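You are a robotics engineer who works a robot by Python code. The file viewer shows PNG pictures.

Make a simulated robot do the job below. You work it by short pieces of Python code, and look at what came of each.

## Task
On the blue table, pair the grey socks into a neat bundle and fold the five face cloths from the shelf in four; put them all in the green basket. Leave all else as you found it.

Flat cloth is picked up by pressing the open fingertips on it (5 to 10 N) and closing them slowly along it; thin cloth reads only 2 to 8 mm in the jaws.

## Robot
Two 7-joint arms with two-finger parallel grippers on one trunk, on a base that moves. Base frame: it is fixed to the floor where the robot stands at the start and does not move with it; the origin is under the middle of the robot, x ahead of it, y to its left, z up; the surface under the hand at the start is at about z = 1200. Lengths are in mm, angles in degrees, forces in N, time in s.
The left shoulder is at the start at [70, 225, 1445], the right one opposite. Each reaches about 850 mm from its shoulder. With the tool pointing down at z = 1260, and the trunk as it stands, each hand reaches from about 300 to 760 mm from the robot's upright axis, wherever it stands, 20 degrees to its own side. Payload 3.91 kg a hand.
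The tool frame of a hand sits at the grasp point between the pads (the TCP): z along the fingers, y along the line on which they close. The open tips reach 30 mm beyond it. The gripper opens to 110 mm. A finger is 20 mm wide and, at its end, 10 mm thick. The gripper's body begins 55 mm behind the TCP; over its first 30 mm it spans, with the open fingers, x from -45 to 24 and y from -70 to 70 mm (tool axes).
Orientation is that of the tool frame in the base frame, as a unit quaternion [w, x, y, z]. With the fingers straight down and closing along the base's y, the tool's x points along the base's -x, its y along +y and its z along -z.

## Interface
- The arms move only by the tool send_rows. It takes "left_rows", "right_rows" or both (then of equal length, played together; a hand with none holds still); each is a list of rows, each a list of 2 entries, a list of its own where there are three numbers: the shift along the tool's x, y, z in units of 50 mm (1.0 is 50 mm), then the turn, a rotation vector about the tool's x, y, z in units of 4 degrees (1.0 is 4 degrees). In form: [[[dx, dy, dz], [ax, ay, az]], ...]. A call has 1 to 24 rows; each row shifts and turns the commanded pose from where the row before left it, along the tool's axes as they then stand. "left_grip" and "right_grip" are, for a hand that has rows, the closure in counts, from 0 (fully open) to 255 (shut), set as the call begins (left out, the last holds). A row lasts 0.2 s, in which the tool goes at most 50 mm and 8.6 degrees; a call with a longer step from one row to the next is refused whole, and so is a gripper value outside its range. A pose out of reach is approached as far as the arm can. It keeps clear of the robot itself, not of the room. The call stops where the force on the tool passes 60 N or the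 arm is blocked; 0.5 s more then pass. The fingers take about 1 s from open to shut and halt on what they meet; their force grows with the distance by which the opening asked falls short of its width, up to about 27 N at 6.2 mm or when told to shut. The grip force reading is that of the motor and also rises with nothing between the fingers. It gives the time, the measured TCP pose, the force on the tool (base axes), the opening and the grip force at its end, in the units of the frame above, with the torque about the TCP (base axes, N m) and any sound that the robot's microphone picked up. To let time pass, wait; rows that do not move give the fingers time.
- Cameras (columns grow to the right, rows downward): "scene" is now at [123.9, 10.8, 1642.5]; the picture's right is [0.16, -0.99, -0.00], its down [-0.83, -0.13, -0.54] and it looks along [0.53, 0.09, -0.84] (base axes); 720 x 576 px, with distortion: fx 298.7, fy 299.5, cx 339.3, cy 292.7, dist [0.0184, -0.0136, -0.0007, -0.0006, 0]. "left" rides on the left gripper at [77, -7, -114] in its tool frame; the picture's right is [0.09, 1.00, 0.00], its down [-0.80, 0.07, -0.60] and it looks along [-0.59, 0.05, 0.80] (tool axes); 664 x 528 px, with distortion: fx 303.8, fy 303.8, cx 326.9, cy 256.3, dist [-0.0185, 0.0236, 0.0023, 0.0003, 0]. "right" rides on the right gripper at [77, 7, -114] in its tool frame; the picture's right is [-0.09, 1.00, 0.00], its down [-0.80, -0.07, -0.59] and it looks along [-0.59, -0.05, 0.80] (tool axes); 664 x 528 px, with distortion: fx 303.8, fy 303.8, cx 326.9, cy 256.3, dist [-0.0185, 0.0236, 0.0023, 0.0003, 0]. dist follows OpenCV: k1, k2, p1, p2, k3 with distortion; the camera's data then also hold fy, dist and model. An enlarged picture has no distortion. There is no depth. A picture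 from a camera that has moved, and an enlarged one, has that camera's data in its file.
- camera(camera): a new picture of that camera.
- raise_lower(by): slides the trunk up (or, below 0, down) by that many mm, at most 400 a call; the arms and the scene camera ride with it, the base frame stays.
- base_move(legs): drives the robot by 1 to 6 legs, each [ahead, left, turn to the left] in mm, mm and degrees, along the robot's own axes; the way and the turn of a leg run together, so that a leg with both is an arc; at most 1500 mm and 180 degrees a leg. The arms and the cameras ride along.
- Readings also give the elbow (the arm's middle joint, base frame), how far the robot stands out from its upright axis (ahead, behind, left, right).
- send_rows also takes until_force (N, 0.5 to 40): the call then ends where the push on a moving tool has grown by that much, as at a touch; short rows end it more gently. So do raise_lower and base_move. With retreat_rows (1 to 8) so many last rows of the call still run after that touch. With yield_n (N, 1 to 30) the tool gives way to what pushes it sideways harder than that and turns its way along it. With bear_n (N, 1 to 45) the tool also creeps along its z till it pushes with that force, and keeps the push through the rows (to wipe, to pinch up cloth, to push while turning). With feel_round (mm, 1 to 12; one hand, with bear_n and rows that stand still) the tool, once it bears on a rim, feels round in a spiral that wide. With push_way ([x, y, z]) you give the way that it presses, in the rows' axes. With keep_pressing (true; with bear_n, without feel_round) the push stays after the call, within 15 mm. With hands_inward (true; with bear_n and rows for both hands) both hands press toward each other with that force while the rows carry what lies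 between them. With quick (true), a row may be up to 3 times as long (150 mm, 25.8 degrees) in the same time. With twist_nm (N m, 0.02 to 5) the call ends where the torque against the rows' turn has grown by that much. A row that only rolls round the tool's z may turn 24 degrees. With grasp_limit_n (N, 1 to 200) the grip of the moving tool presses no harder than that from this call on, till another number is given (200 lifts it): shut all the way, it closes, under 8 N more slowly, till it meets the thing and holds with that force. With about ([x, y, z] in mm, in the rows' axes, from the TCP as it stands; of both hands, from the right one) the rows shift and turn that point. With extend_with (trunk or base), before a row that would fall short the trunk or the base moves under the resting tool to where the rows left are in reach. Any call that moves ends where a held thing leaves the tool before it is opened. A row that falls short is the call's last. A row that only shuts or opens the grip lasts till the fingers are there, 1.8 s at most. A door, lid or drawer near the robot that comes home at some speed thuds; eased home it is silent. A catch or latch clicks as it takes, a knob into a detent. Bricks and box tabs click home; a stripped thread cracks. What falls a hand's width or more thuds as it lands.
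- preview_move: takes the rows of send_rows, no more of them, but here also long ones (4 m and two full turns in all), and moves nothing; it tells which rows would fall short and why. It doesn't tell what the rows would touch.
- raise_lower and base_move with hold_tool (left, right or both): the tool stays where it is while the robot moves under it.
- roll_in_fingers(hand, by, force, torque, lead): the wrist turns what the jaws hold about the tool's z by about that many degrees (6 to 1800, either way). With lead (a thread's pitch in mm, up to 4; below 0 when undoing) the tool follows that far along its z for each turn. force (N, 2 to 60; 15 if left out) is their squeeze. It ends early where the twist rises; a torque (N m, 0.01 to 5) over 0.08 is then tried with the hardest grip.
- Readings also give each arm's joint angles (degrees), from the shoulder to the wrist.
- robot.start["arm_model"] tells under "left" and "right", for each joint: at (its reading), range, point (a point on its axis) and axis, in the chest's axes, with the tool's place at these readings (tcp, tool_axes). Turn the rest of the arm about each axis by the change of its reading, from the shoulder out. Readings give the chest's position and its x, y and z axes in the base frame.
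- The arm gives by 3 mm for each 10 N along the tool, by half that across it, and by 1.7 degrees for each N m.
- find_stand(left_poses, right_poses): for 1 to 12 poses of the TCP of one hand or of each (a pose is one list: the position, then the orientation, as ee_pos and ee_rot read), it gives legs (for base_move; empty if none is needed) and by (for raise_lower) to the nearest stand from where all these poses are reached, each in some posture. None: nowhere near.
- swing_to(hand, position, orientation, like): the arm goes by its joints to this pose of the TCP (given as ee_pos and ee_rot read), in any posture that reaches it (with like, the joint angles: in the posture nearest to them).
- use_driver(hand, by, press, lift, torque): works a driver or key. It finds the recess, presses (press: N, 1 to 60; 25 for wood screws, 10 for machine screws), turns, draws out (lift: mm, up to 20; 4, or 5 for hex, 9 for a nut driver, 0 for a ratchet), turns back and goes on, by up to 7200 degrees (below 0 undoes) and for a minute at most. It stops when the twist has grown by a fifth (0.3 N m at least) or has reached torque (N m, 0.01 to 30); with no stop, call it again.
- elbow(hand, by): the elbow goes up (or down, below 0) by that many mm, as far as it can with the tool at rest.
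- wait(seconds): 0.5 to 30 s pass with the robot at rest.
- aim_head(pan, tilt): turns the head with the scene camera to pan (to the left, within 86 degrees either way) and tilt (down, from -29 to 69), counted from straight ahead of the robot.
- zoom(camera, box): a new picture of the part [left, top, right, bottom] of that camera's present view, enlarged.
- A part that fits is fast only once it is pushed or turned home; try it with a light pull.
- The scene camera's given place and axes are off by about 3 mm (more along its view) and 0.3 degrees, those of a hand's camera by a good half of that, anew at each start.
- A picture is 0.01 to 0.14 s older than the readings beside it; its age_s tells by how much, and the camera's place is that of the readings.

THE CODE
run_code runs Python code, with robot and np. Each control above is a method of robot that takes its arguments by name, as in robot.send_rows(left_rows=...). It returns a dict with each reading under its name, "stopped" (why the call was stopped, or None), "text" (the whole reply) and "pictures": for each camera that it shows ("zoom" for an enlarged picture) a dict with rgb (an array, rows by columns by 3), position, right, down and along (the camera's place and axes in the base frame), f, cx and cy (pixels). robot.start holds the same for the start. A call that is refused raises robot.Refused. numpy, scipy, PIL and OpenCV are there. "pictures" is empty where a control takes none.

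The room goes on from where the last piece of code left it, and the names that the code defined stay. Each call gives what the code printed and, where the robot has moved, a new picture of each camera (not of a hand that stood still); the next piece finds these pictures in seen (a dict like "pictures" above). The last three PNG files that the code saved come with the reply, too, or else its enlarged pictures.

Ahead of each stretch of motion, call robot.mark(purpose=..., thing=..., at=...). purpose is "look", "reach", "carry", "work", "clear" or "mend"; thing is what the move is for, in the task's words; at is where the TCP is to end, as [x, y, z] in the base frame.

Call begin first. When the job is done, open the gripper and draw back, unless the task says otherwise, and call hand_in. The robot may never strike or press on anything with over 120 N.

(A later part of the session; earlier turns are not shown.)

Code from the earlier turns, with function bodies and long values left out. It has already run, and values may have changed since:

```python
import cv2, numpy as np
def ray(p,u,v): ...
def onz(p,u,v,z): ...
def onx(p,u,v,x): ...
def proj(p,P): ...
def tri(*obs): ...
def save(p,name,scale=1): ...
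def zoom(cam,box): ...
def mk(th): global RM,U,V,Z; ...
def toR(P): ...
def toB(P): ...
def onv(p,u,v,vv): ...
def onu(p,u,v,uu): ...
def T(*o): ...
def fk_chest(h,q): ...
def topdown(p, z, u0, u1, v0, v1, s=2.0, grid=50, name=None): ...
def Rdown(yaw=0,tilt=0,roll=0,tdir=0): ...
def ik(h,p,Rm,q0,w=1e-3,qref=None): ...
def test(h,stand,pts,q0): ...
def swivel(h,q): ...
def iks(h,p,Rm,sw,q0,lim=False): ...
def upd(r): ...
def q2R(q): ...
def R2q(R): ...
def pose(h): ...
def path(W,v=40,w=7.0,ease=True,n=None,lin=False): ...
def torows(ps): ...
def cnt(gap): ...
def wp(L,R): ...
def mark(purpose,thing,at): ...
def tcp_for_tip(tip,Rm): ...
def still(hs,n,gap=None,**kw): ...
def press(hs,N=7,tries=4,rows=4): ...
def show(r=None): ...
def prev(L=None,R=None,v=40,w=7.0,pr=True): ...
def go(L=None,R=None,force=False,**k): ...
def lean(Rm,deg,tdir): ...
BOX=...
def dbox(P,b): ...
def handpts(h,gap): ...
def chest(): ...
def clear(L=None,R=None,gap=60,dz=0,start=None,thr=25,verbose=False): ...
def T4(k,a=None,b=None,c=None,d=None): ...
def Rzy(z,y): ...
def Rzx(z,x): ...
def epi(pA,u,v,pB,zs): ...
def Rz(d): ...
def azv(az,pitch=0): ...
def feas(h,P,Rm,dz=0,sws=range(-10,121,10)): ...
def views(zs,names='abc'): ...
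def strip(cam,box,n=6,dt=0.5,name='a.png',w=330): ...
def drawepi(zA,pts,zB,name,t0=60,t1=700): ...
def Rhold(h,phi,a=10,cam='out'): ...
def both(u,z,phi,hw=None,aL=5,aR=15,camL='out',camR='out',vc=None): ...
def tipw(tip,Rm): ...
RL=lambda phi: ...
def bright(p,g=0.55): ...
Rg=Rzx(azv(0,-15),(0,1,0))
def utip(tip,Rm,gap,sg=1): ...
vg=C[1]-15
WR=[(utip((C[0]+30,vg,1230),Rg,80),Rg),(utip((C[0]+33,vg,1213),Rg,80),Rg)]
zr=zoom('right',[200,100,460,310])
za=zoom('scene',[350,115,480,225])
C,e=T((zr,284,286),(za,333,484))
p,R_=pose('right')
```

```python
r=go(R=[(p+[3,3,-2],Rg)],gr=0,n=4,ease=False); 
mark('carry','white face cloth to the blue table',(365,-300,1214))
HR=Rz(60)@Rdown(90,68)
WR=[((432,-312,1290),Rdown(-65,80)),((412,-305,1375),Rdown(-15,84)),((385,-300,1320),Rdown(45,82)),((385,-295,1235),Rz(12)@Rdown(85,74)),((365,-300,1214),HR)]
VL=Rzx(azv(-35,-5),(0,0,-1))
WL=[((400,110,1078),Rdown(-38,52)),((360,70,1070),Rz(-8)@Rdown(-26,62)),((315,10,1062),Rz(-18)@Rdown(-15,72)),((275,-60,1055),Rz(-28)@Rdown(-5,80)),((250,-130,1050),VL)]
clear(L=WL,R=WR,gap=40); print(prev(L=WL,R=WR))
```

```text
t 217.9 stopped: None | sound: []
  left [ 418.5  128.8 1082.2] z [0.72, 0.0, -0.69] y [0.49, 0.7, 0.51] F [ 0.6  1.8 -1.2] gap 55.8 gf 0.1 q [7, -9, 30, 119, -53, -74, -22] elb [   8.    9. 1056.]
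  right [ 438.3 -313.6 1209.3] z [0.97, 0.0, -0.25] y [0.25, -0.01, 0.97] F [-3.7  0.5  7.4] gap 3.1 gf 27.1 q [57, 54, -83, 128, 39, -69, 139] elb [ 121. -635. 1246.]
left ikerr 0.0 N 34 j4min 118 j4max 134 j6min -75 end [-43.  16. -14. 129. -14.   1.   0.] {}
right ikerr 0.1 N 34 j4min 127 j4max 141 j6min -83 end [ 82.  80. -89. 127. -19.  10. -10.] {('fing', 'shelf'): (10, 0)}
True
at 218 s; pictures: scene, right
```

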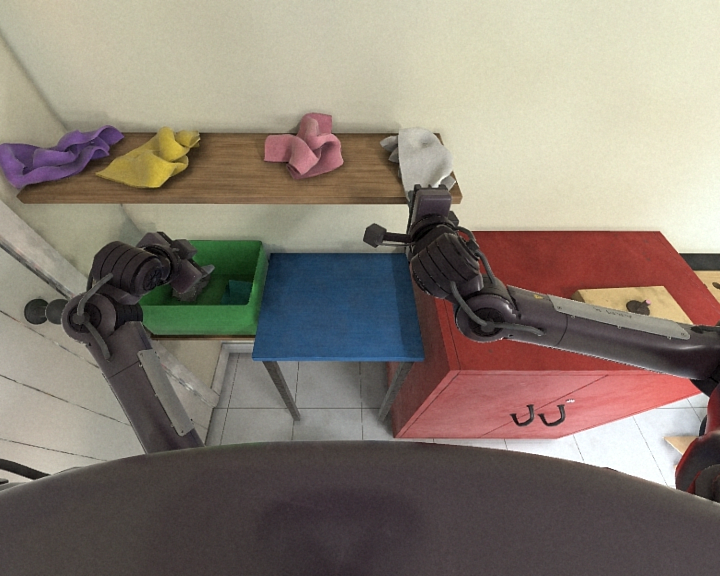

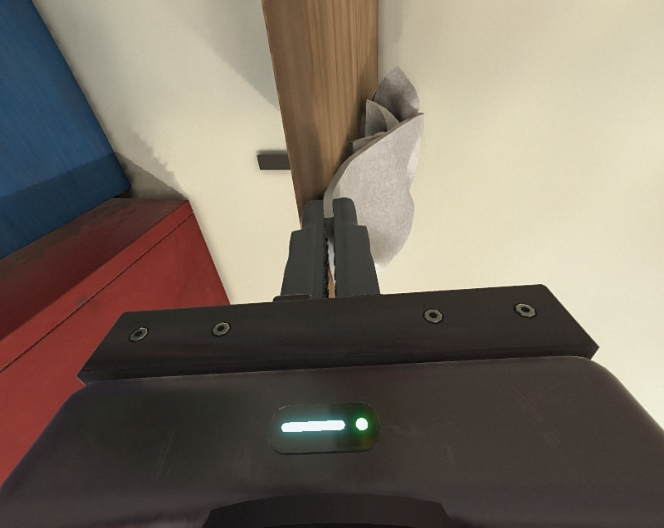

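```python
BOX['shelf']=((466,-401,1180),(698,421,1200))
p,R_=pose('right')
WR=[(p+[-14,0,10],Rg)]+[((420,-312,1290),Rdown(-65,80))]+WR[1:]
WL=[(None,None)]+WL
r=go(L=WL,R=WR,gl=40,v=30,w=7.5)
za=zoom('scene',[300,190,440,340]); zl=zoom('left',[160,20,500,310])
```

```text
t 226.8 stopped: None | sound: []
  left [ 251.6 -128.5 1049.5] z [0.82, -0.57, -0.09] y [0.57, 0.82, 0.0] F [ 0.1  1.5 -2.4] gap 39.8 gf 0.0 q [-46, -8, 0, 128, -39, -3, -10] elb [-245.    3. 1129.]
  right [ 365.4 -298.5 1210.6] z [0.46, 0.8, -0.38] y [-0.2, -0.32, -0.92] F [-2.3  0.6  1.3] gap 3.1 gf 27.3 q [93, 80, -101, 128, -17, 10, -9] elb [  26. -697. 1350.]
at 227 s; pictures: scene, right, left, 345_zoom.png, 346_zoom.png
```

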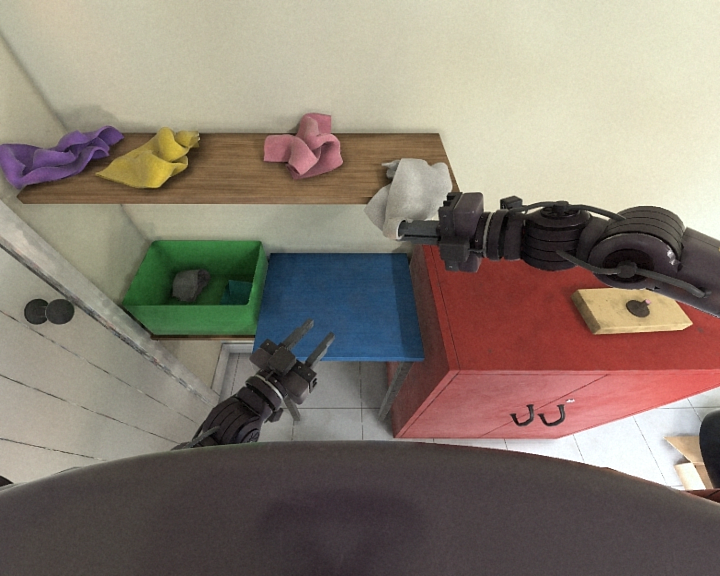

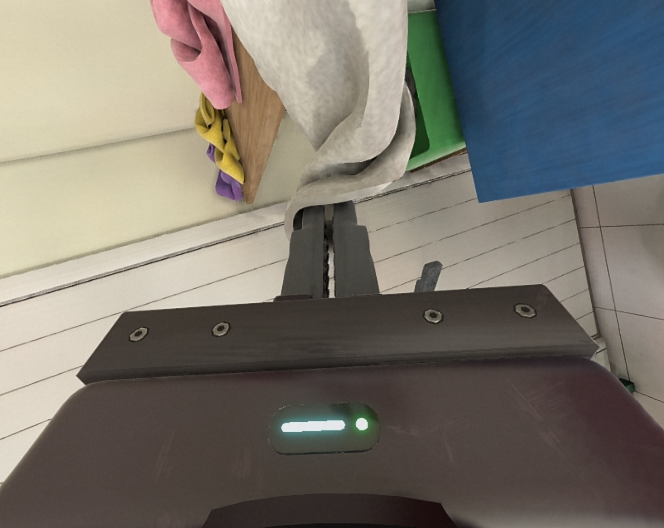

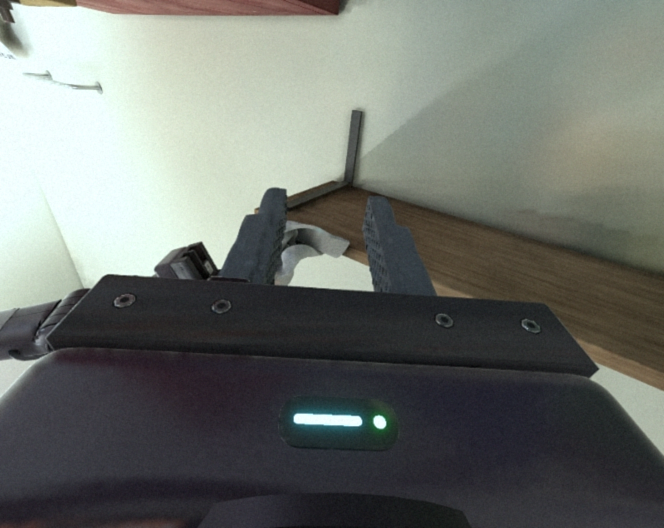

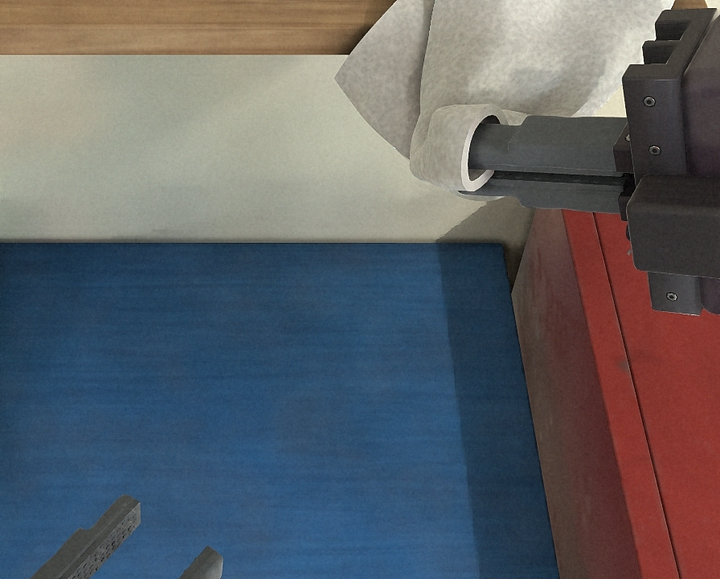

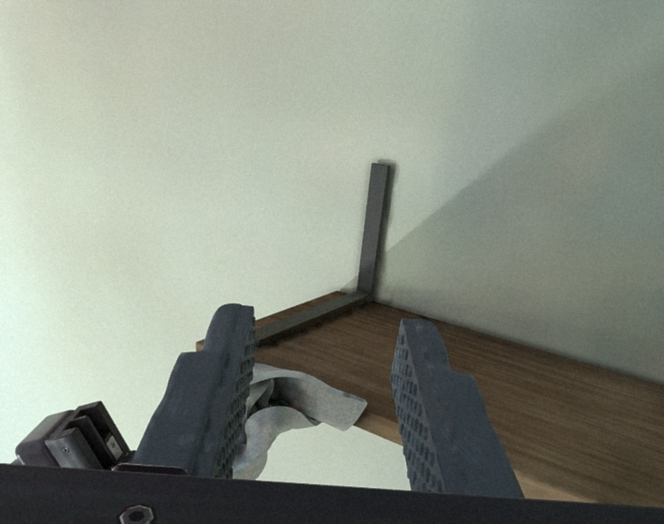

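```python
WR=[((300,-305,1260),Rz(70)@Rdown(90,70)),((245,-310,1290),Rz(78)@Rdown(90,72))]
clear(R=WR,gap=4)
r=go(R=WR,v=22)
```

```text
right ikerr 0.0 N 6 j4min 127 j4max 140 j6min 10 end [100.  98. -93. 140. -25.  36.  -8.] {}
t 229.0 stopped: None | sound: []
  left [ 251.5 -128.2 1049.5] z [0.82, -0.57, -0.09] y [0.57, 0.82, 0.0] F [-0.3  1.2 -2.1] gap 39.8 gf 0.0 q [-46, -8, 0, 128, -40, -3, -10] elb [-245.   -1. 1129.]
  right [ 244.8 -310.7 1289.2] z [0.19, 0.93, -0.31] y [-0.06, -0.31, -0.95] F [ 0.2  1.1 -0.8] gap 3.1 gf 26.9 q [105, 100, -97, 141, -26, 36, -9] elb [ -72. -705. 1340.]
at 229 s; pictures: scene, right
```

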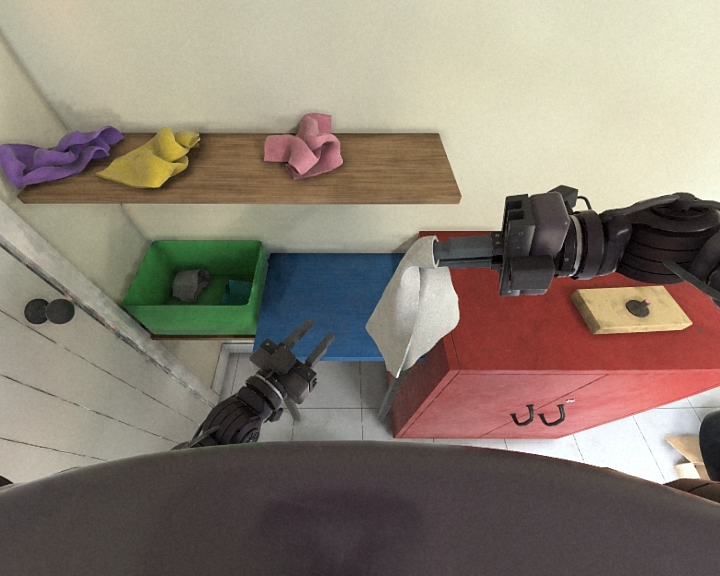

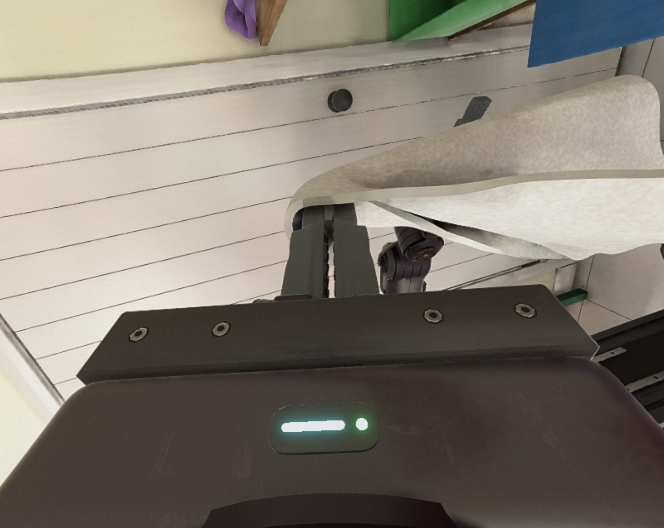

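```python
za=zoom('scene',[340,220,500,390]); zr=zoom('right',[250,60,664,330]); pl=robot.camera(camera='left')['pictures']['left']
views([za,zr,pl])
```

```text
at 231 s; pictures: a.png, b.png, c.png
```

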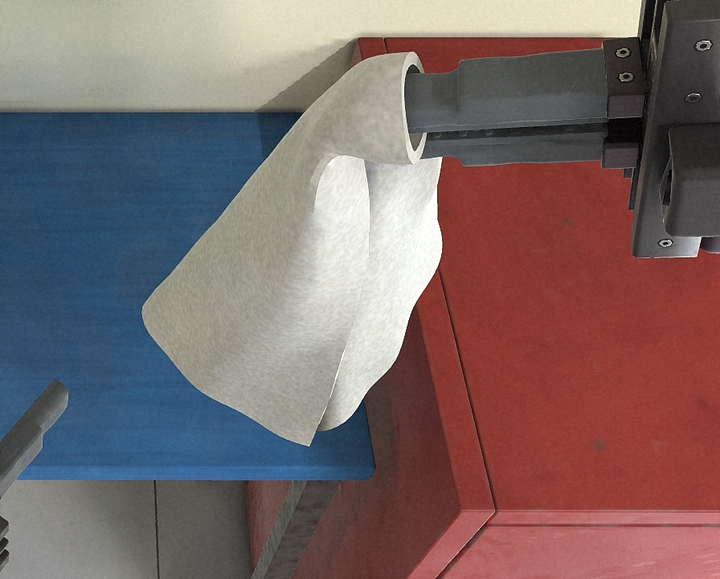

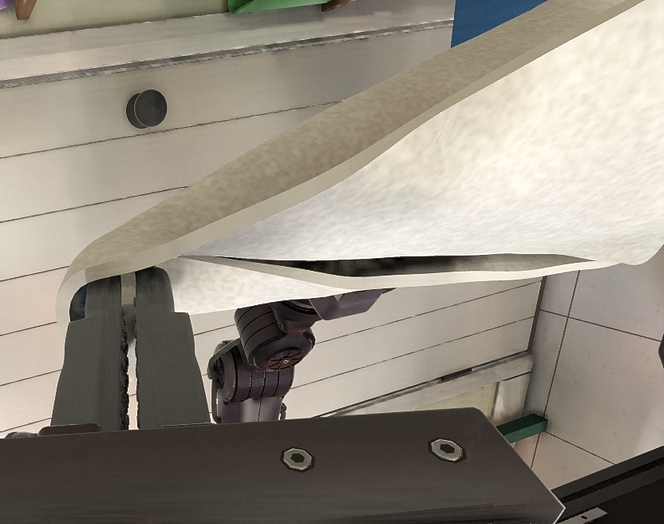

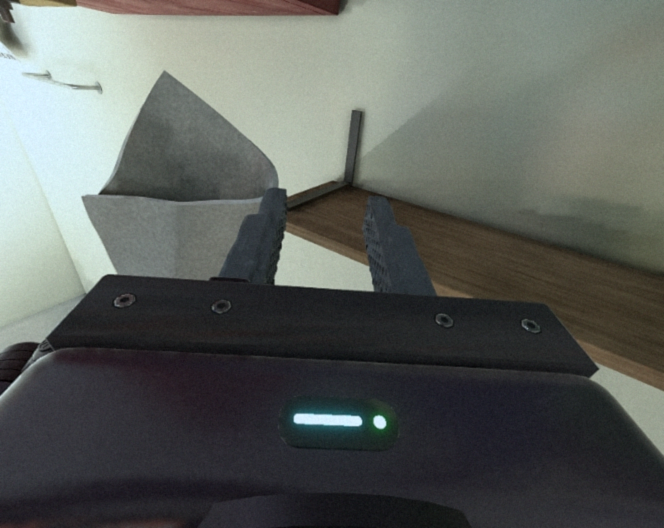

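```python
WR=[((300,-300,1240),Rz(68)@Rdown(90,45)),((350,-285,1195),Rz(55)@Rdown(90,16))]
clear(R=WR,gap=4)
r=go(R=WR,v=22,w=6)
za=zoom('scene',[300,210,460,370])
```

```text
right ikerr 0.0 N 10 j4min 114 j4max 140 j6min 15 end [ 126.   40. -114.  114.  -63.   19.   21.] {}
t 236.2 stopped: None | sound: []
  left [ 251.3 -127.9 1049.7] z [0.82, -0.57, -0.09] y [0.57, 0.82, 0.0] F [-0.2  1.1 -1.7] gap 39.8 gf 0.1 q [-46, -9, 0, 128, -40, -3, -10] elb [-246.   -1. 1130.]
  right [ 350.2 -285.1 1195.3] z [0.16, 0.23, -0.96] y [-0.55, -0.79, -0.28] F [0.2 0.2 0.7] gap 3.1 gf 26.9 q [116, 43, -102, 114, -72, 15, 19] elb [ 165. -596. 1449.]
at 236 s; pictures: scene, right, 356_zoom.png
```

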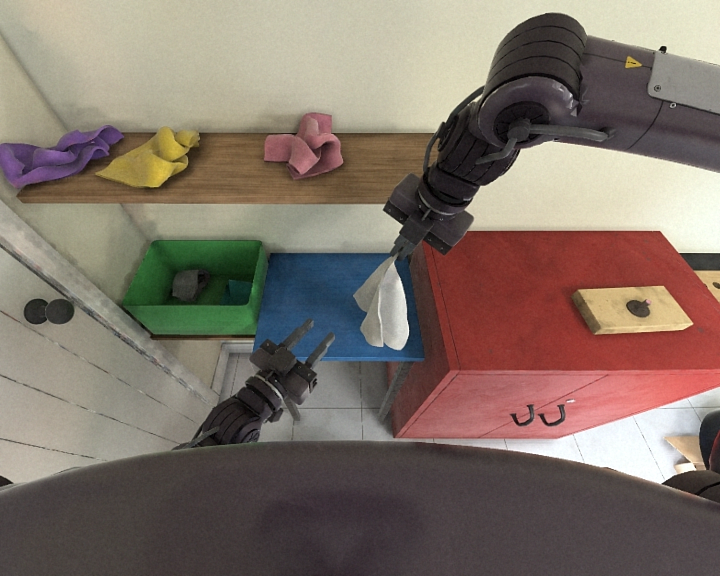

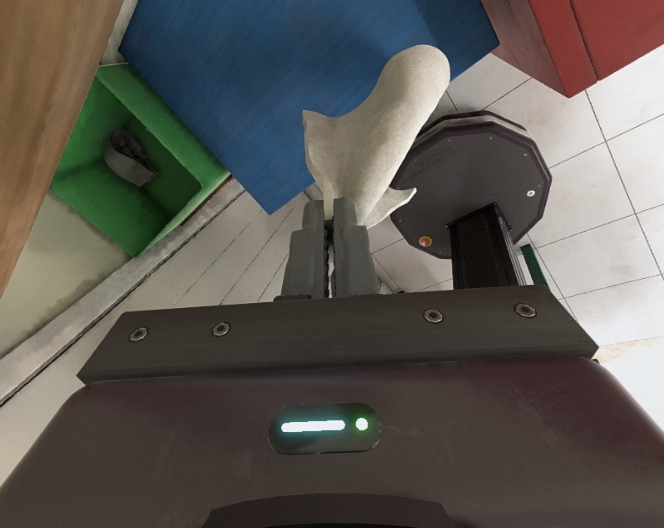

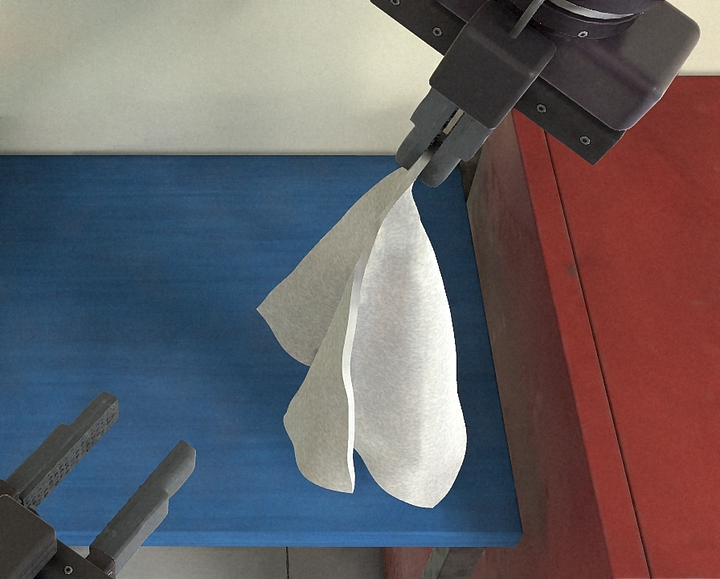

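```python
r=upd(robot.wait(seconds=1.0))
za=zoom('scene',[330,250,440,360]); zl=zoom('left',[150,0,450,240]); views([za,zl])
```

```text
at 239 s; pictures: scene, a.png, b.png
```

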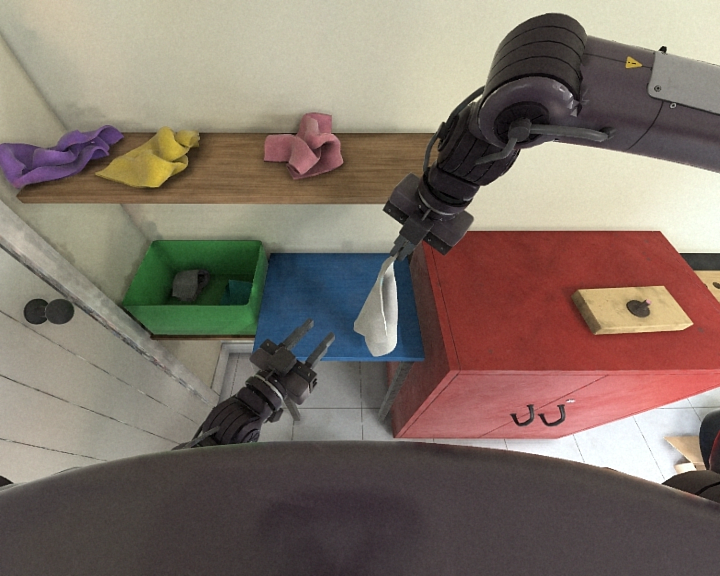

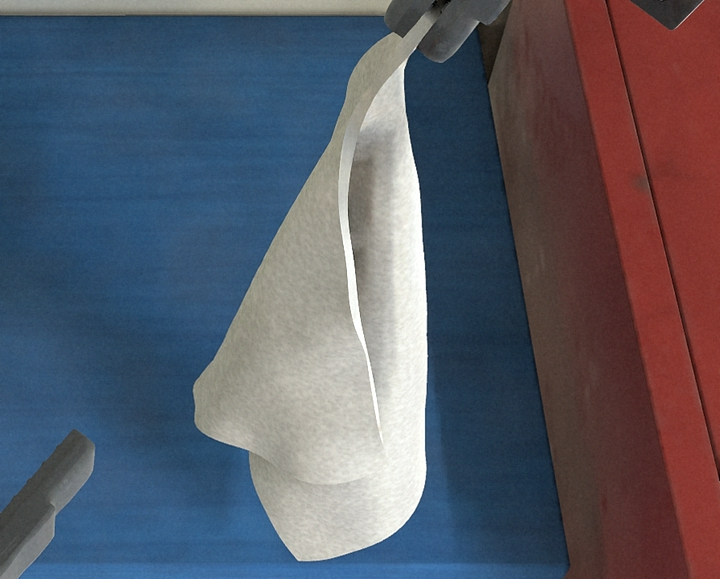

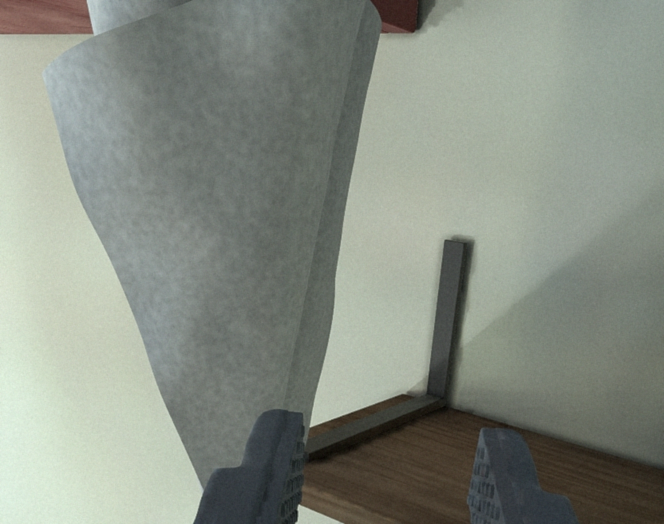

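```python
r=upd(robot.wait(seconds=3.0))
strip('scene',[330,250,440,370],6,0.5,name='c.png')
za=zoom('scene',[330,260,440,370]); zl=zoom('left',[130,0,430,240]); views([za,zl])
```

```text
at 247 s; pictures: scene, c.png, a.png, b.png
```

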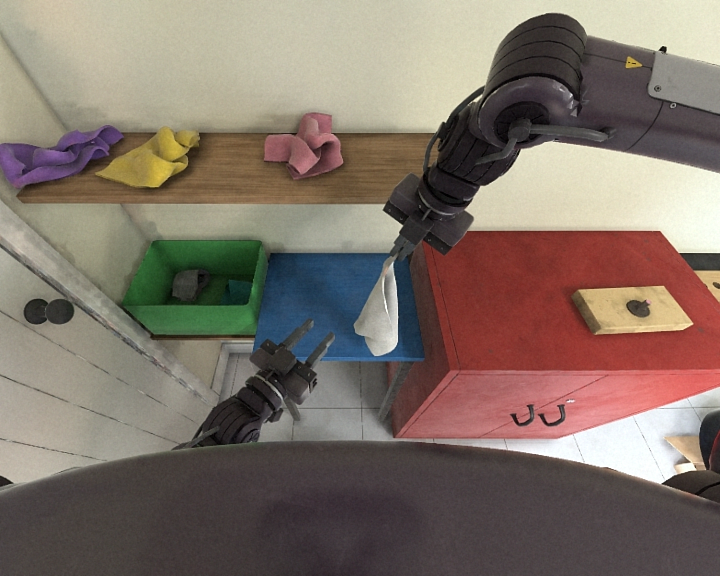

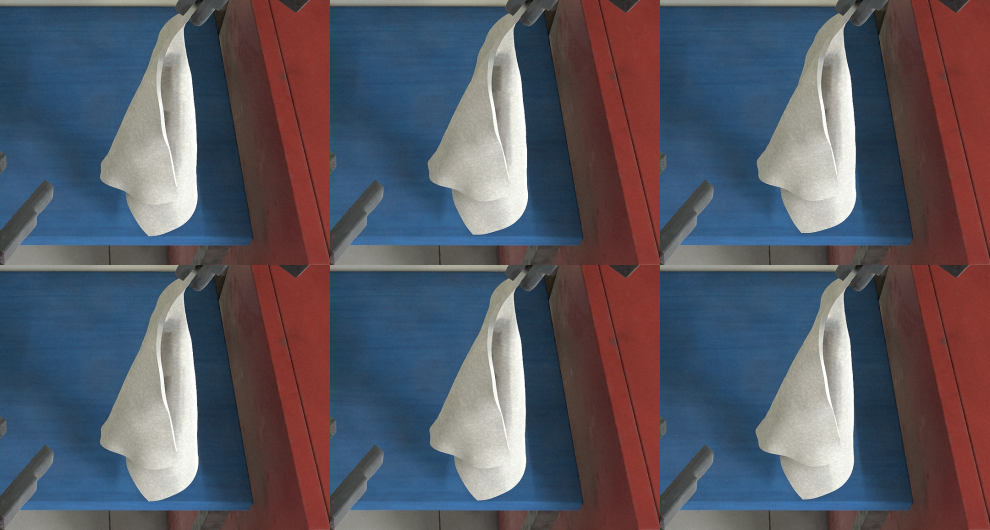

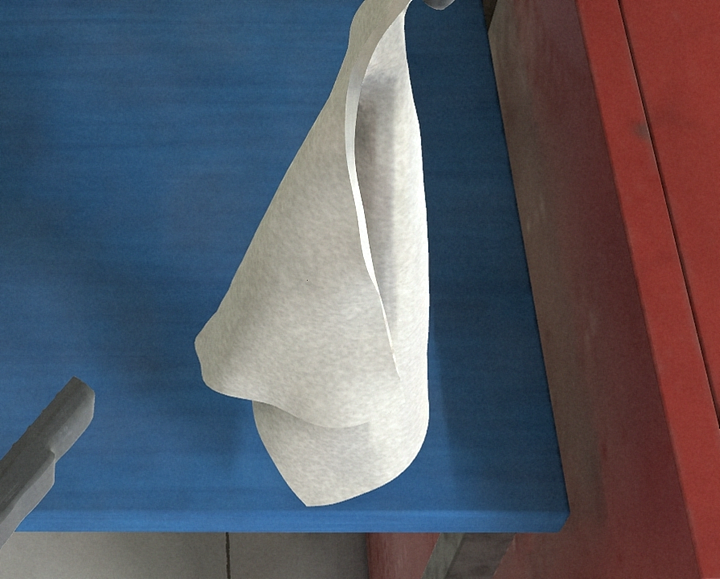

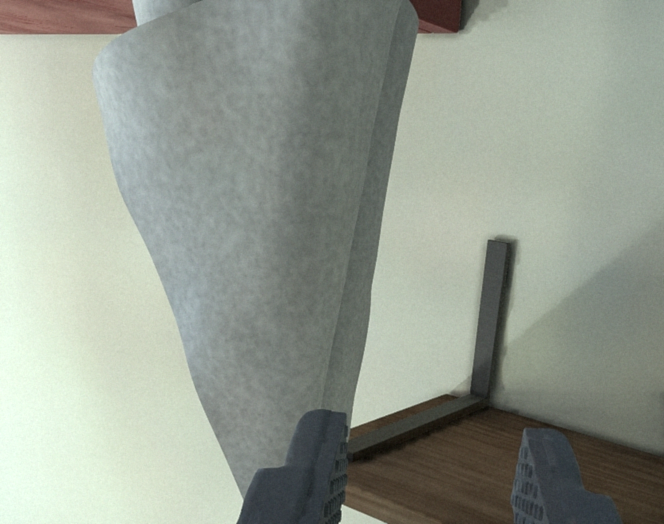

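```python
mark('reach','white face cloth, second corner',(320,-250,1040))
WR=[((362,-290,1215),Rz(35)@Rdown(90,66))]
clear(R=WR,gap=4)
r=go(R=WR,v=20,w=4.5)
r=upd(robot.wait(seconds=3.0))
za=zoom('scene',[320,220,440,350]); zl=zoom('left',[130,0,430,280]); views([za,zl])
```

```text
right ikerr 0.0 N 9 j4min 113 j4max 139 j6min -26 end [ 121.   73. -131.  139.  -12.  -26.   10.] {}
t 251.2 stopped: None | sound: []
  left [ 251.6 -128.4 1049.5] z [0.82, -0.57, -0.09] y [0.57, 0.82, 0.0] F [ 0.2  1.1 -1.7] gap 39.8 gf 0.1 q [-46, -9, 0, 128, -40, -3, -10] elb [-246.   -1. 1129.]
  right [ 361.4 -290.5 1215.1] z [0.75, 0.52, -0.4] y [-0.33, -0.23, -0.91] F [-1.5 -0.9 -1.4] gap 3.1 gf 26.8 q [97, 77, -104, 140, -19, -27, 8] elb [  41. -693. 1355.]
at 254 s; pictures: scene, right, a.png, b.png
```

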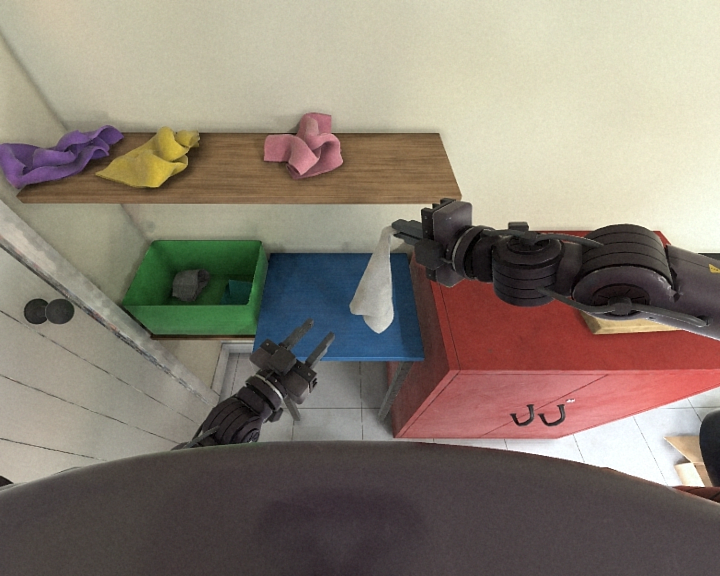

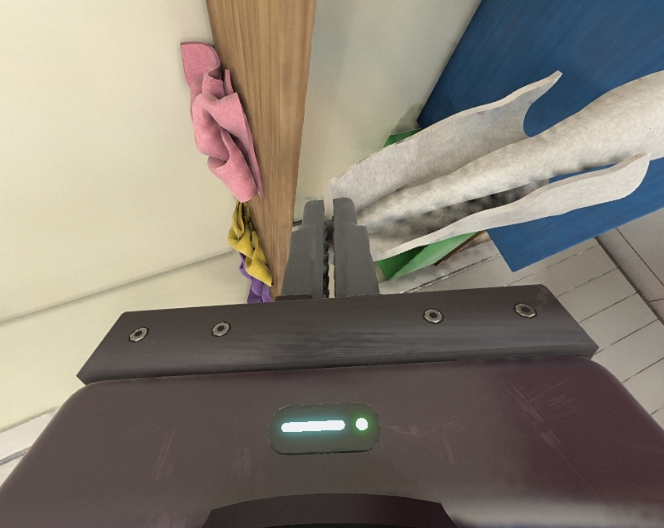

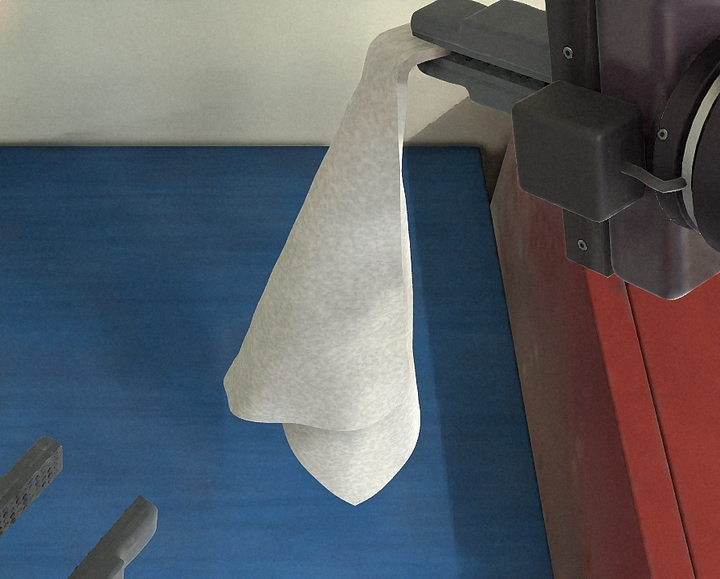

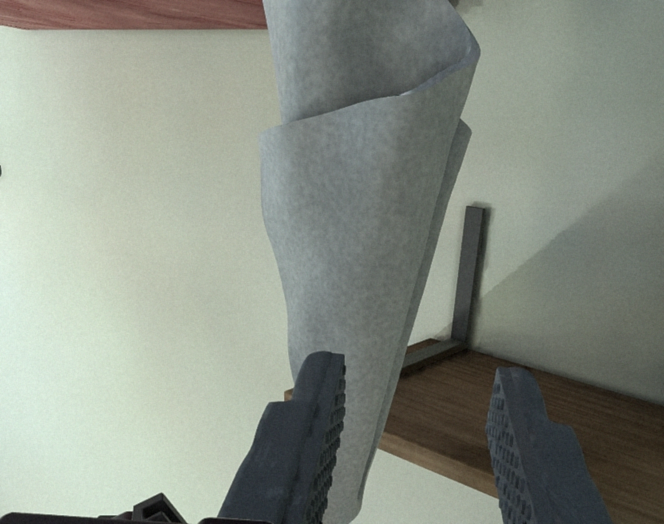

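```python
zr=zoom('right',[440,40,664,260]); za=zoom('scene',[335,270,415,350])
drawepi(zr,[(620,322),(595,405),(540,425),(390,470),(360,95)],za,'e')
```

```text
at 256 s; pictures: e1.png, e2.png
```

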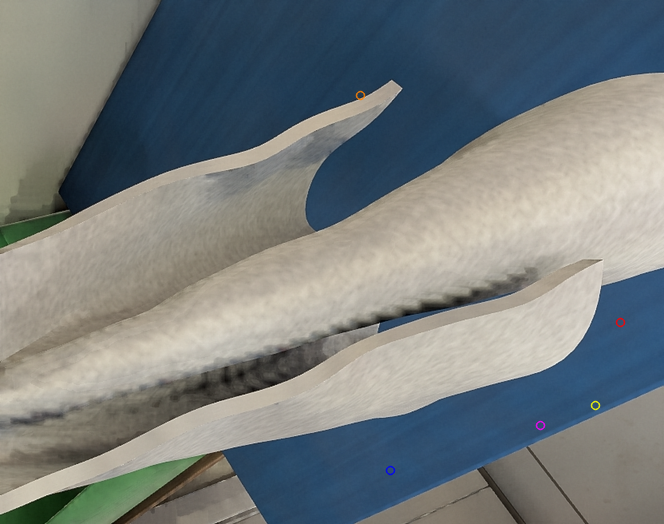

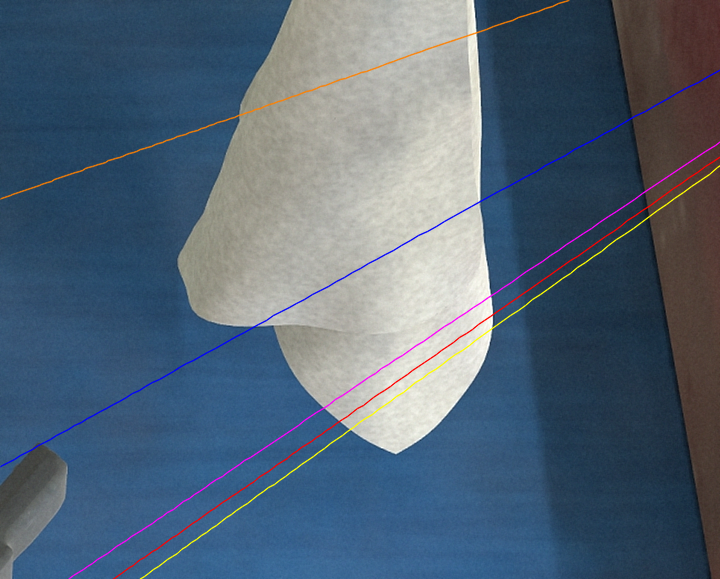

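```python
WR=[((368,-265,1210),Rdown(95,35,tdir=40)),((372,-240,1205),Rdown(52,16,tdir=35))]
VL=Rzx(azv(-15,-5),(0,0,-1))
WL=[((240,-160,1020),Rzx(azv(-25,-5),(0,0,-1))),((235,-195,990),VL)]
clear(L=WL,R=WR,gap=30)
r=go(L=WL,R=WR,gl=30,v=20,w=4.5)
r=upd(robot.wait(seconds=5.0))
za=zoom('scene',[300,240,420,370]); zl=zoom('left',[170,20,470,300]); views([za,zl])
```

```text
left ikerr 0.0 N 14 j4min 112 j4max 128 j6min -3 end [-48.  -9. -27. 112.  -0.  15. -26.] {}
right ikerr 0.0 N 14 j4min 109 j4max 139 j6min -27 end [ 134.   25. -123.  109.  -53.   21.  123.] {}
t 261.2 stopped: None | sound: []
  left [ 234.1 -194.6  989.8] z [0.96, -0.26, -0.09] y [0.26, 0.97, -0.0] F [ 0.2  1.8 -1.3] gap 30.6 gf 0.1 q [-48, -8, -28, 112, 1, 16, -25] elb [-256.   -6. 1140.]
  right [ 372.4 -239.8 1204.9] z [0.23, 0.16, -0.96] y [-0.78, 0.62, -0.09] F [-0.9 -1.  -2.4] gap 3.1 gf 26.6 q [120, 31, -104, 108, -71, 13, 117] elb [ 191. -542. 1477.]
at 266 s; pictures: scene, right, left, a.png, b.png
```

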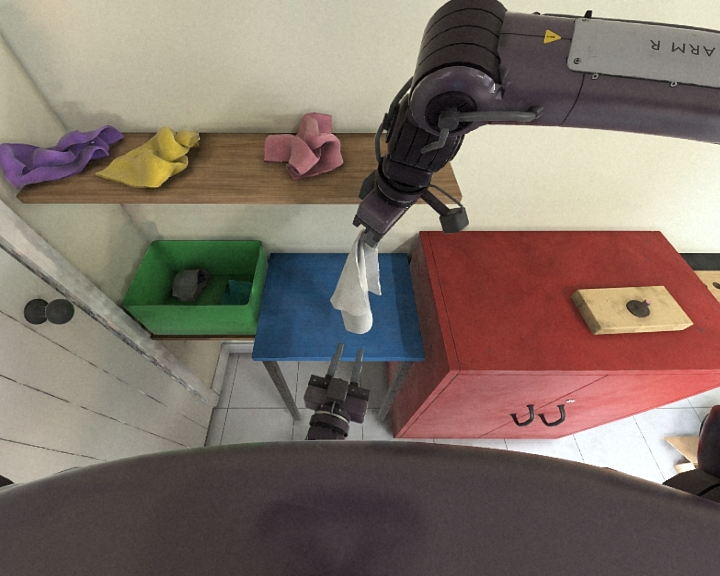

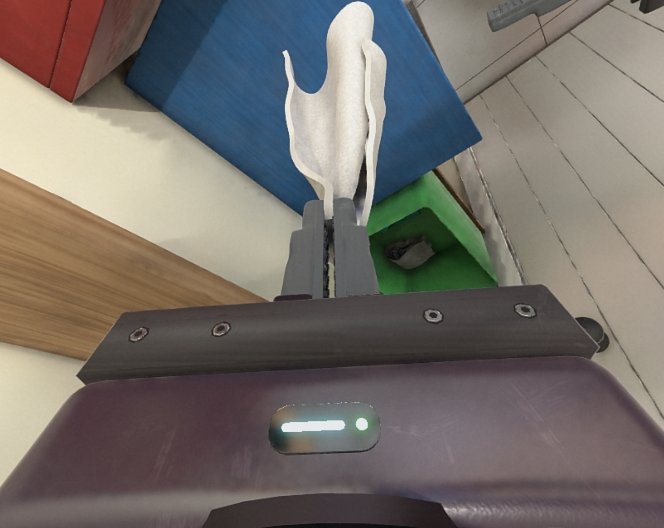

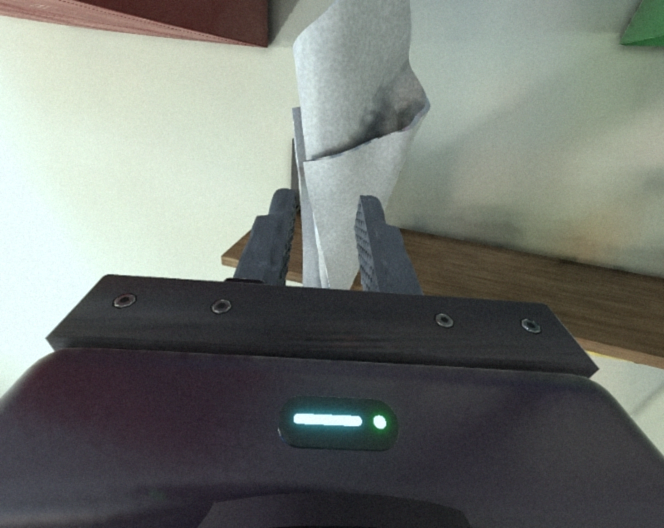

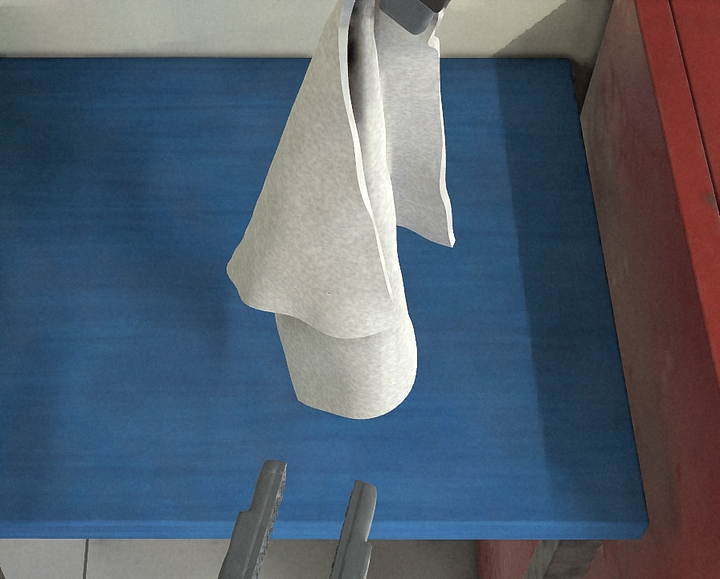

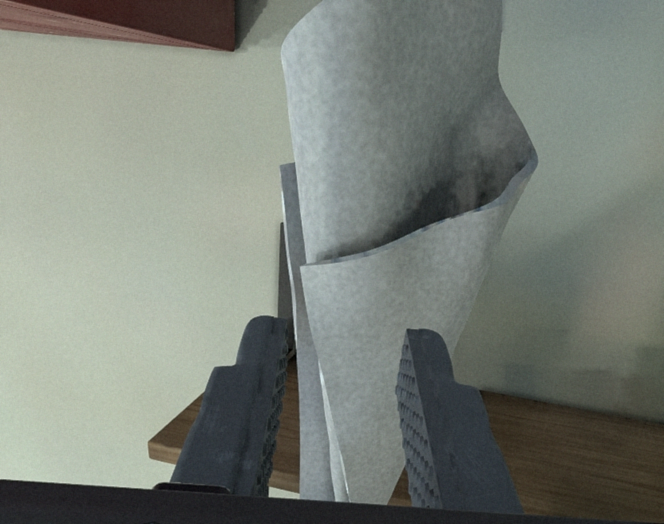

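```python
zr=zoom('right',[250,0,450,160])
print('C',T((zl,301,266),(za,393,322)))
WR=[((385,-170,1215),Rdown(20,14,tdir=35))]
VL=Rzx(azv(18,-5),(0,0,-1))
WL=[((258,-205,1030),VL)]
clear(L=WL,R=WR,gap=30); print(prev(L=WL,R=WR))
```

```text
C (array([ 351. , -243. ,  986.6]), [2.2, 2.2])
left ikerr 0.0 N 6 j4min 98 j4max 112 j6min 16 end [-38. -23. -47.  98.  48.  31. -22.] {}
right ikerr 0.0 N 6 j4min 98 j4max 108 j6min 15 end [ 133.   11. -121.   98.  -53.   28.  160.] {}
PREVIEW: left hand would fall short: row 5 (row 5: the arm would meet the robot's body; short by 5.0 mm and 3.0 degrees; no clear posture reaches the last pose from here; it does with the base -100.0 mm ahead and 0.0 to the left; it does with the tool turned by [-2.0, -1.0, -30.0] degrees about the base axes; with extend_with the robot looks for a place from which the rows are in reach)
False
at 267 s; pictures: scene, 391_zoom.png
```

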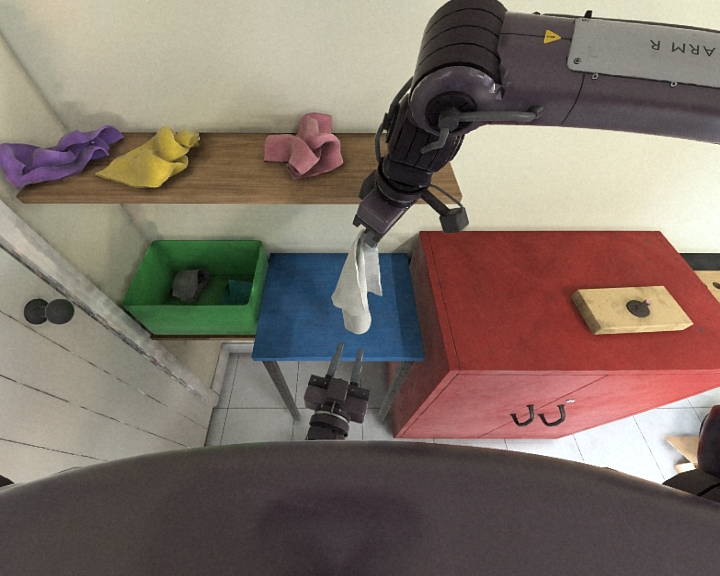

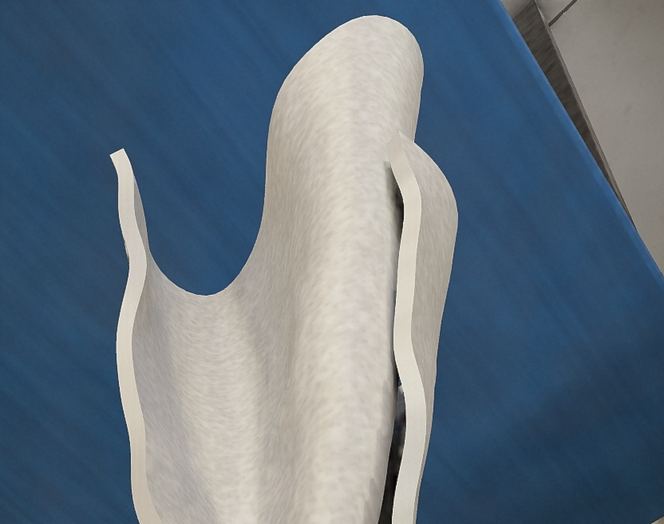

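```python
C2,e=T((zr,118,153),(za,453,246),(zl,287,165));print(C2,e)
print('valley',T((zr,205,295),(za,397,226)))
pA,RA_=pose('right')
for yaw,P in((20,(380,-150,1235)),(15,(370,-130,1235)),(12,(380,-110,1235))):
    Cp=np.array(P)+Rz(yaw-52)@(C2-pA)
    for az in(0,10,18):
        VL=Rzx(azv(az,-5),(0,0,-1))
        print(yaw,P,Cp,az,prev(L=[(Cp-60*VL[:,2]+[0,0,6],VL),(Cp+[0,0,6],VL)],R=[(P,Rdown(yaw,14,tdir=35)),(None,None)],pr=False))
```

```text
[ 416.7 -277.7  955.9] [1.8, 1.7, 1.7]
valley (array([ 408.2, -243.5,  992.5]), [2.8, 2.8])
20 (380, -150, 1235) [ 397.5 -205.6  986.1] 0 True
20 (380, -150, 1235) [ 397.5 -205.6  986.1] 10 True
20 (380, -150, 1235) [ 397.5 -205.6  986.1] 18 False
15 (370, -130, 1235) [ 382.6 -186.9  986.1] 0 True
15 (370, -130, 1235) [ 382.6 -186.9  986.1] 10 True
15 (370, -130, 1235) [ 382.6 -186.9  986.1] 18 False
12 (380, -110, 1235) [ 389.6 -167.5  986.1] 0 True
12 (380, -110, 1235) [ 389.6 -167.5  986.1] 10 True
12 (380, -110, 1235) [ 389.6 -167.5  986.1] 18 True
at 267 s; pictures: scene
```

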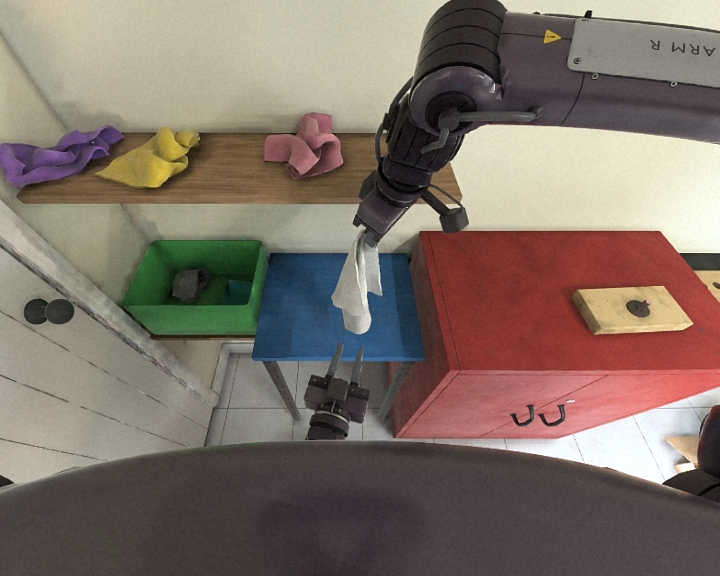

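```python
for P,phi,a in(((370,-280,1200),25,45),((370,-280,1170),35,45),((370,-260,1170),45,35),((370,-260,1170),45,0),((300,-270,1090),40,45),((528,-270,850),20,45),((340,-270,845),30,45)):
    print(P,phi,a,feas('right',P,Rhold('right',phi,a,'in'),sws=(10,30,50,70,90)))
```

```text
(370, -280, 1200) 25 45 [(70, [52, 56, -38, 117, -67, 4, -139]), (90, [84, 66, -79, 119, -47, 11, -132])]
(370, -280, 1170) 35 45 [(50, [27, 42, -14, 120, -74, -12, -157]), (70, [39, 59, -35, 122, -56, -3, -151]), (90, [77, 70, -81, 123, -36, 3, -143])]
(370, -260, 1170) 45 35 [(50, [26, 39, -18, 127, -70, -31, -159]), (70, [40, 56, -39, 128, -54, -24, -153]), (90, [75, 66, -79, 130, -37, -19, -145])]
(370, -260, 1170) 45 0 [(10, [13, -5, -14, 127, -60, -104, 159]), (30, [18, 15, -31, 130, -15, -99, 138]), (50, [33, 29, -55, 129, 36, -101, 114]), (70, [57, 33, -81, 125, 75, -107, 97])]
(300, -270, 1090) 40 45 [(70, [8, 64, -28, 132, -36, -12, -169]), (90, [58, 76, -85, 133, -17, -9, -161])]
(528, -270, 850) 20 45 [(10, [46, -2, 38, 14, -36, -54, 85]), (30, [48, 0, 36, 10, -37, -52, 86]), (50, [49, 1, 35, 8, -37, -50, 87]), (70, [50, 2, 34, 5, -37, -49, 87])]
(340, -270, 845) 30 45 [(10, [-3, 6, 5, 80, -63, -28, 131]), (30, [-1, 20, -12, 83, -54, -15, 143]), (50, [5, 33, -31, 85, -41, -5, 156]), (70, [18, 44, -56, 87, -26, 2, 170])]
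at 267 s; pictures: none, as the robot has not moved
```

```python
WR=[((368,-255,1215),Rdown(20,42,tdir=20)),((355,-265,1228),Rdown(-30,58,tdir=8)),((350,-268,1235),Rdown(-85,62))]
VL=Rzx(azv(-58,-5),(0,0,-1))
WL=[((245,-150,992),Rzx(azv(-28,-5),(0,0,-1))),((275,-105,996),Rzx(azv(-45,-5),(0,0,-1))),((305,-95,1000),VL)]
clear(L=WL,R=WR,gap=30); print(prev(L=WL,R=WR))
```

```text
left ikerr 0.0 N 22 j4min 109 j4max 118 j6min 8 end [-14.  44. -23. 109. -20.  21.  24.] {}
right ikerr 29.4 N 22 j4min 108 j4max 140 j6min -96 end [ 27.  29. -38. 140. -21. -96. 152.] {}
PREVIEW: right hand would fall short: row 10, 11, 12, 13, 14, 15, 16, 17, 18, 19, 20, 21 (row 10: joint 5, 7 at its end (1 is at the shoulder); short by 3.0 mm and 5.0 degrees; another posture of the arm reaches the last pose; with extend_with the robot looks for a place from which the rows are in reach)
False
at 267 s; pictures: scene
```

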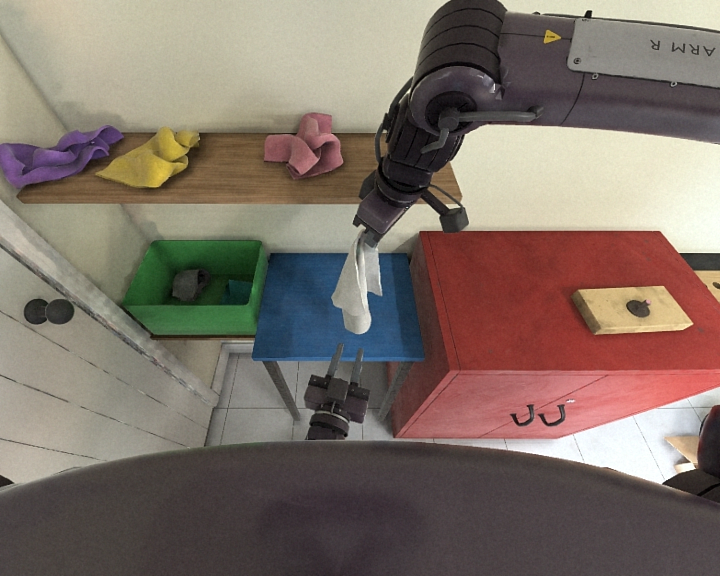

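```python
opts={}
for tl in(68,75):
  for P in((360,-268,1230),(375,-285,1220)):
    for yaw in(-60,-85):
        WR=[((372,-265,1212),Rdown(55,45,tdir=20)),(P,Rdown(40,tl)),(P,Rdown(yaw,tl))]
        print(tl,P,yaw,prev(R=WR,pr=False))
```

```text
68 (360, -268, 1230) -60 False
68 (360, -268, 1230) -85 False
68 (375, -285, 1220) -60 False
68 (375, -285, 1220) -85 False
75 (360, -268, 1230) -60 False
75 (360, -268, 1230) -85 False
75 (375, -285, 1220) -60 False
75 (375, -285, 1220) -85 False
at 267 s; pictures: scene
```

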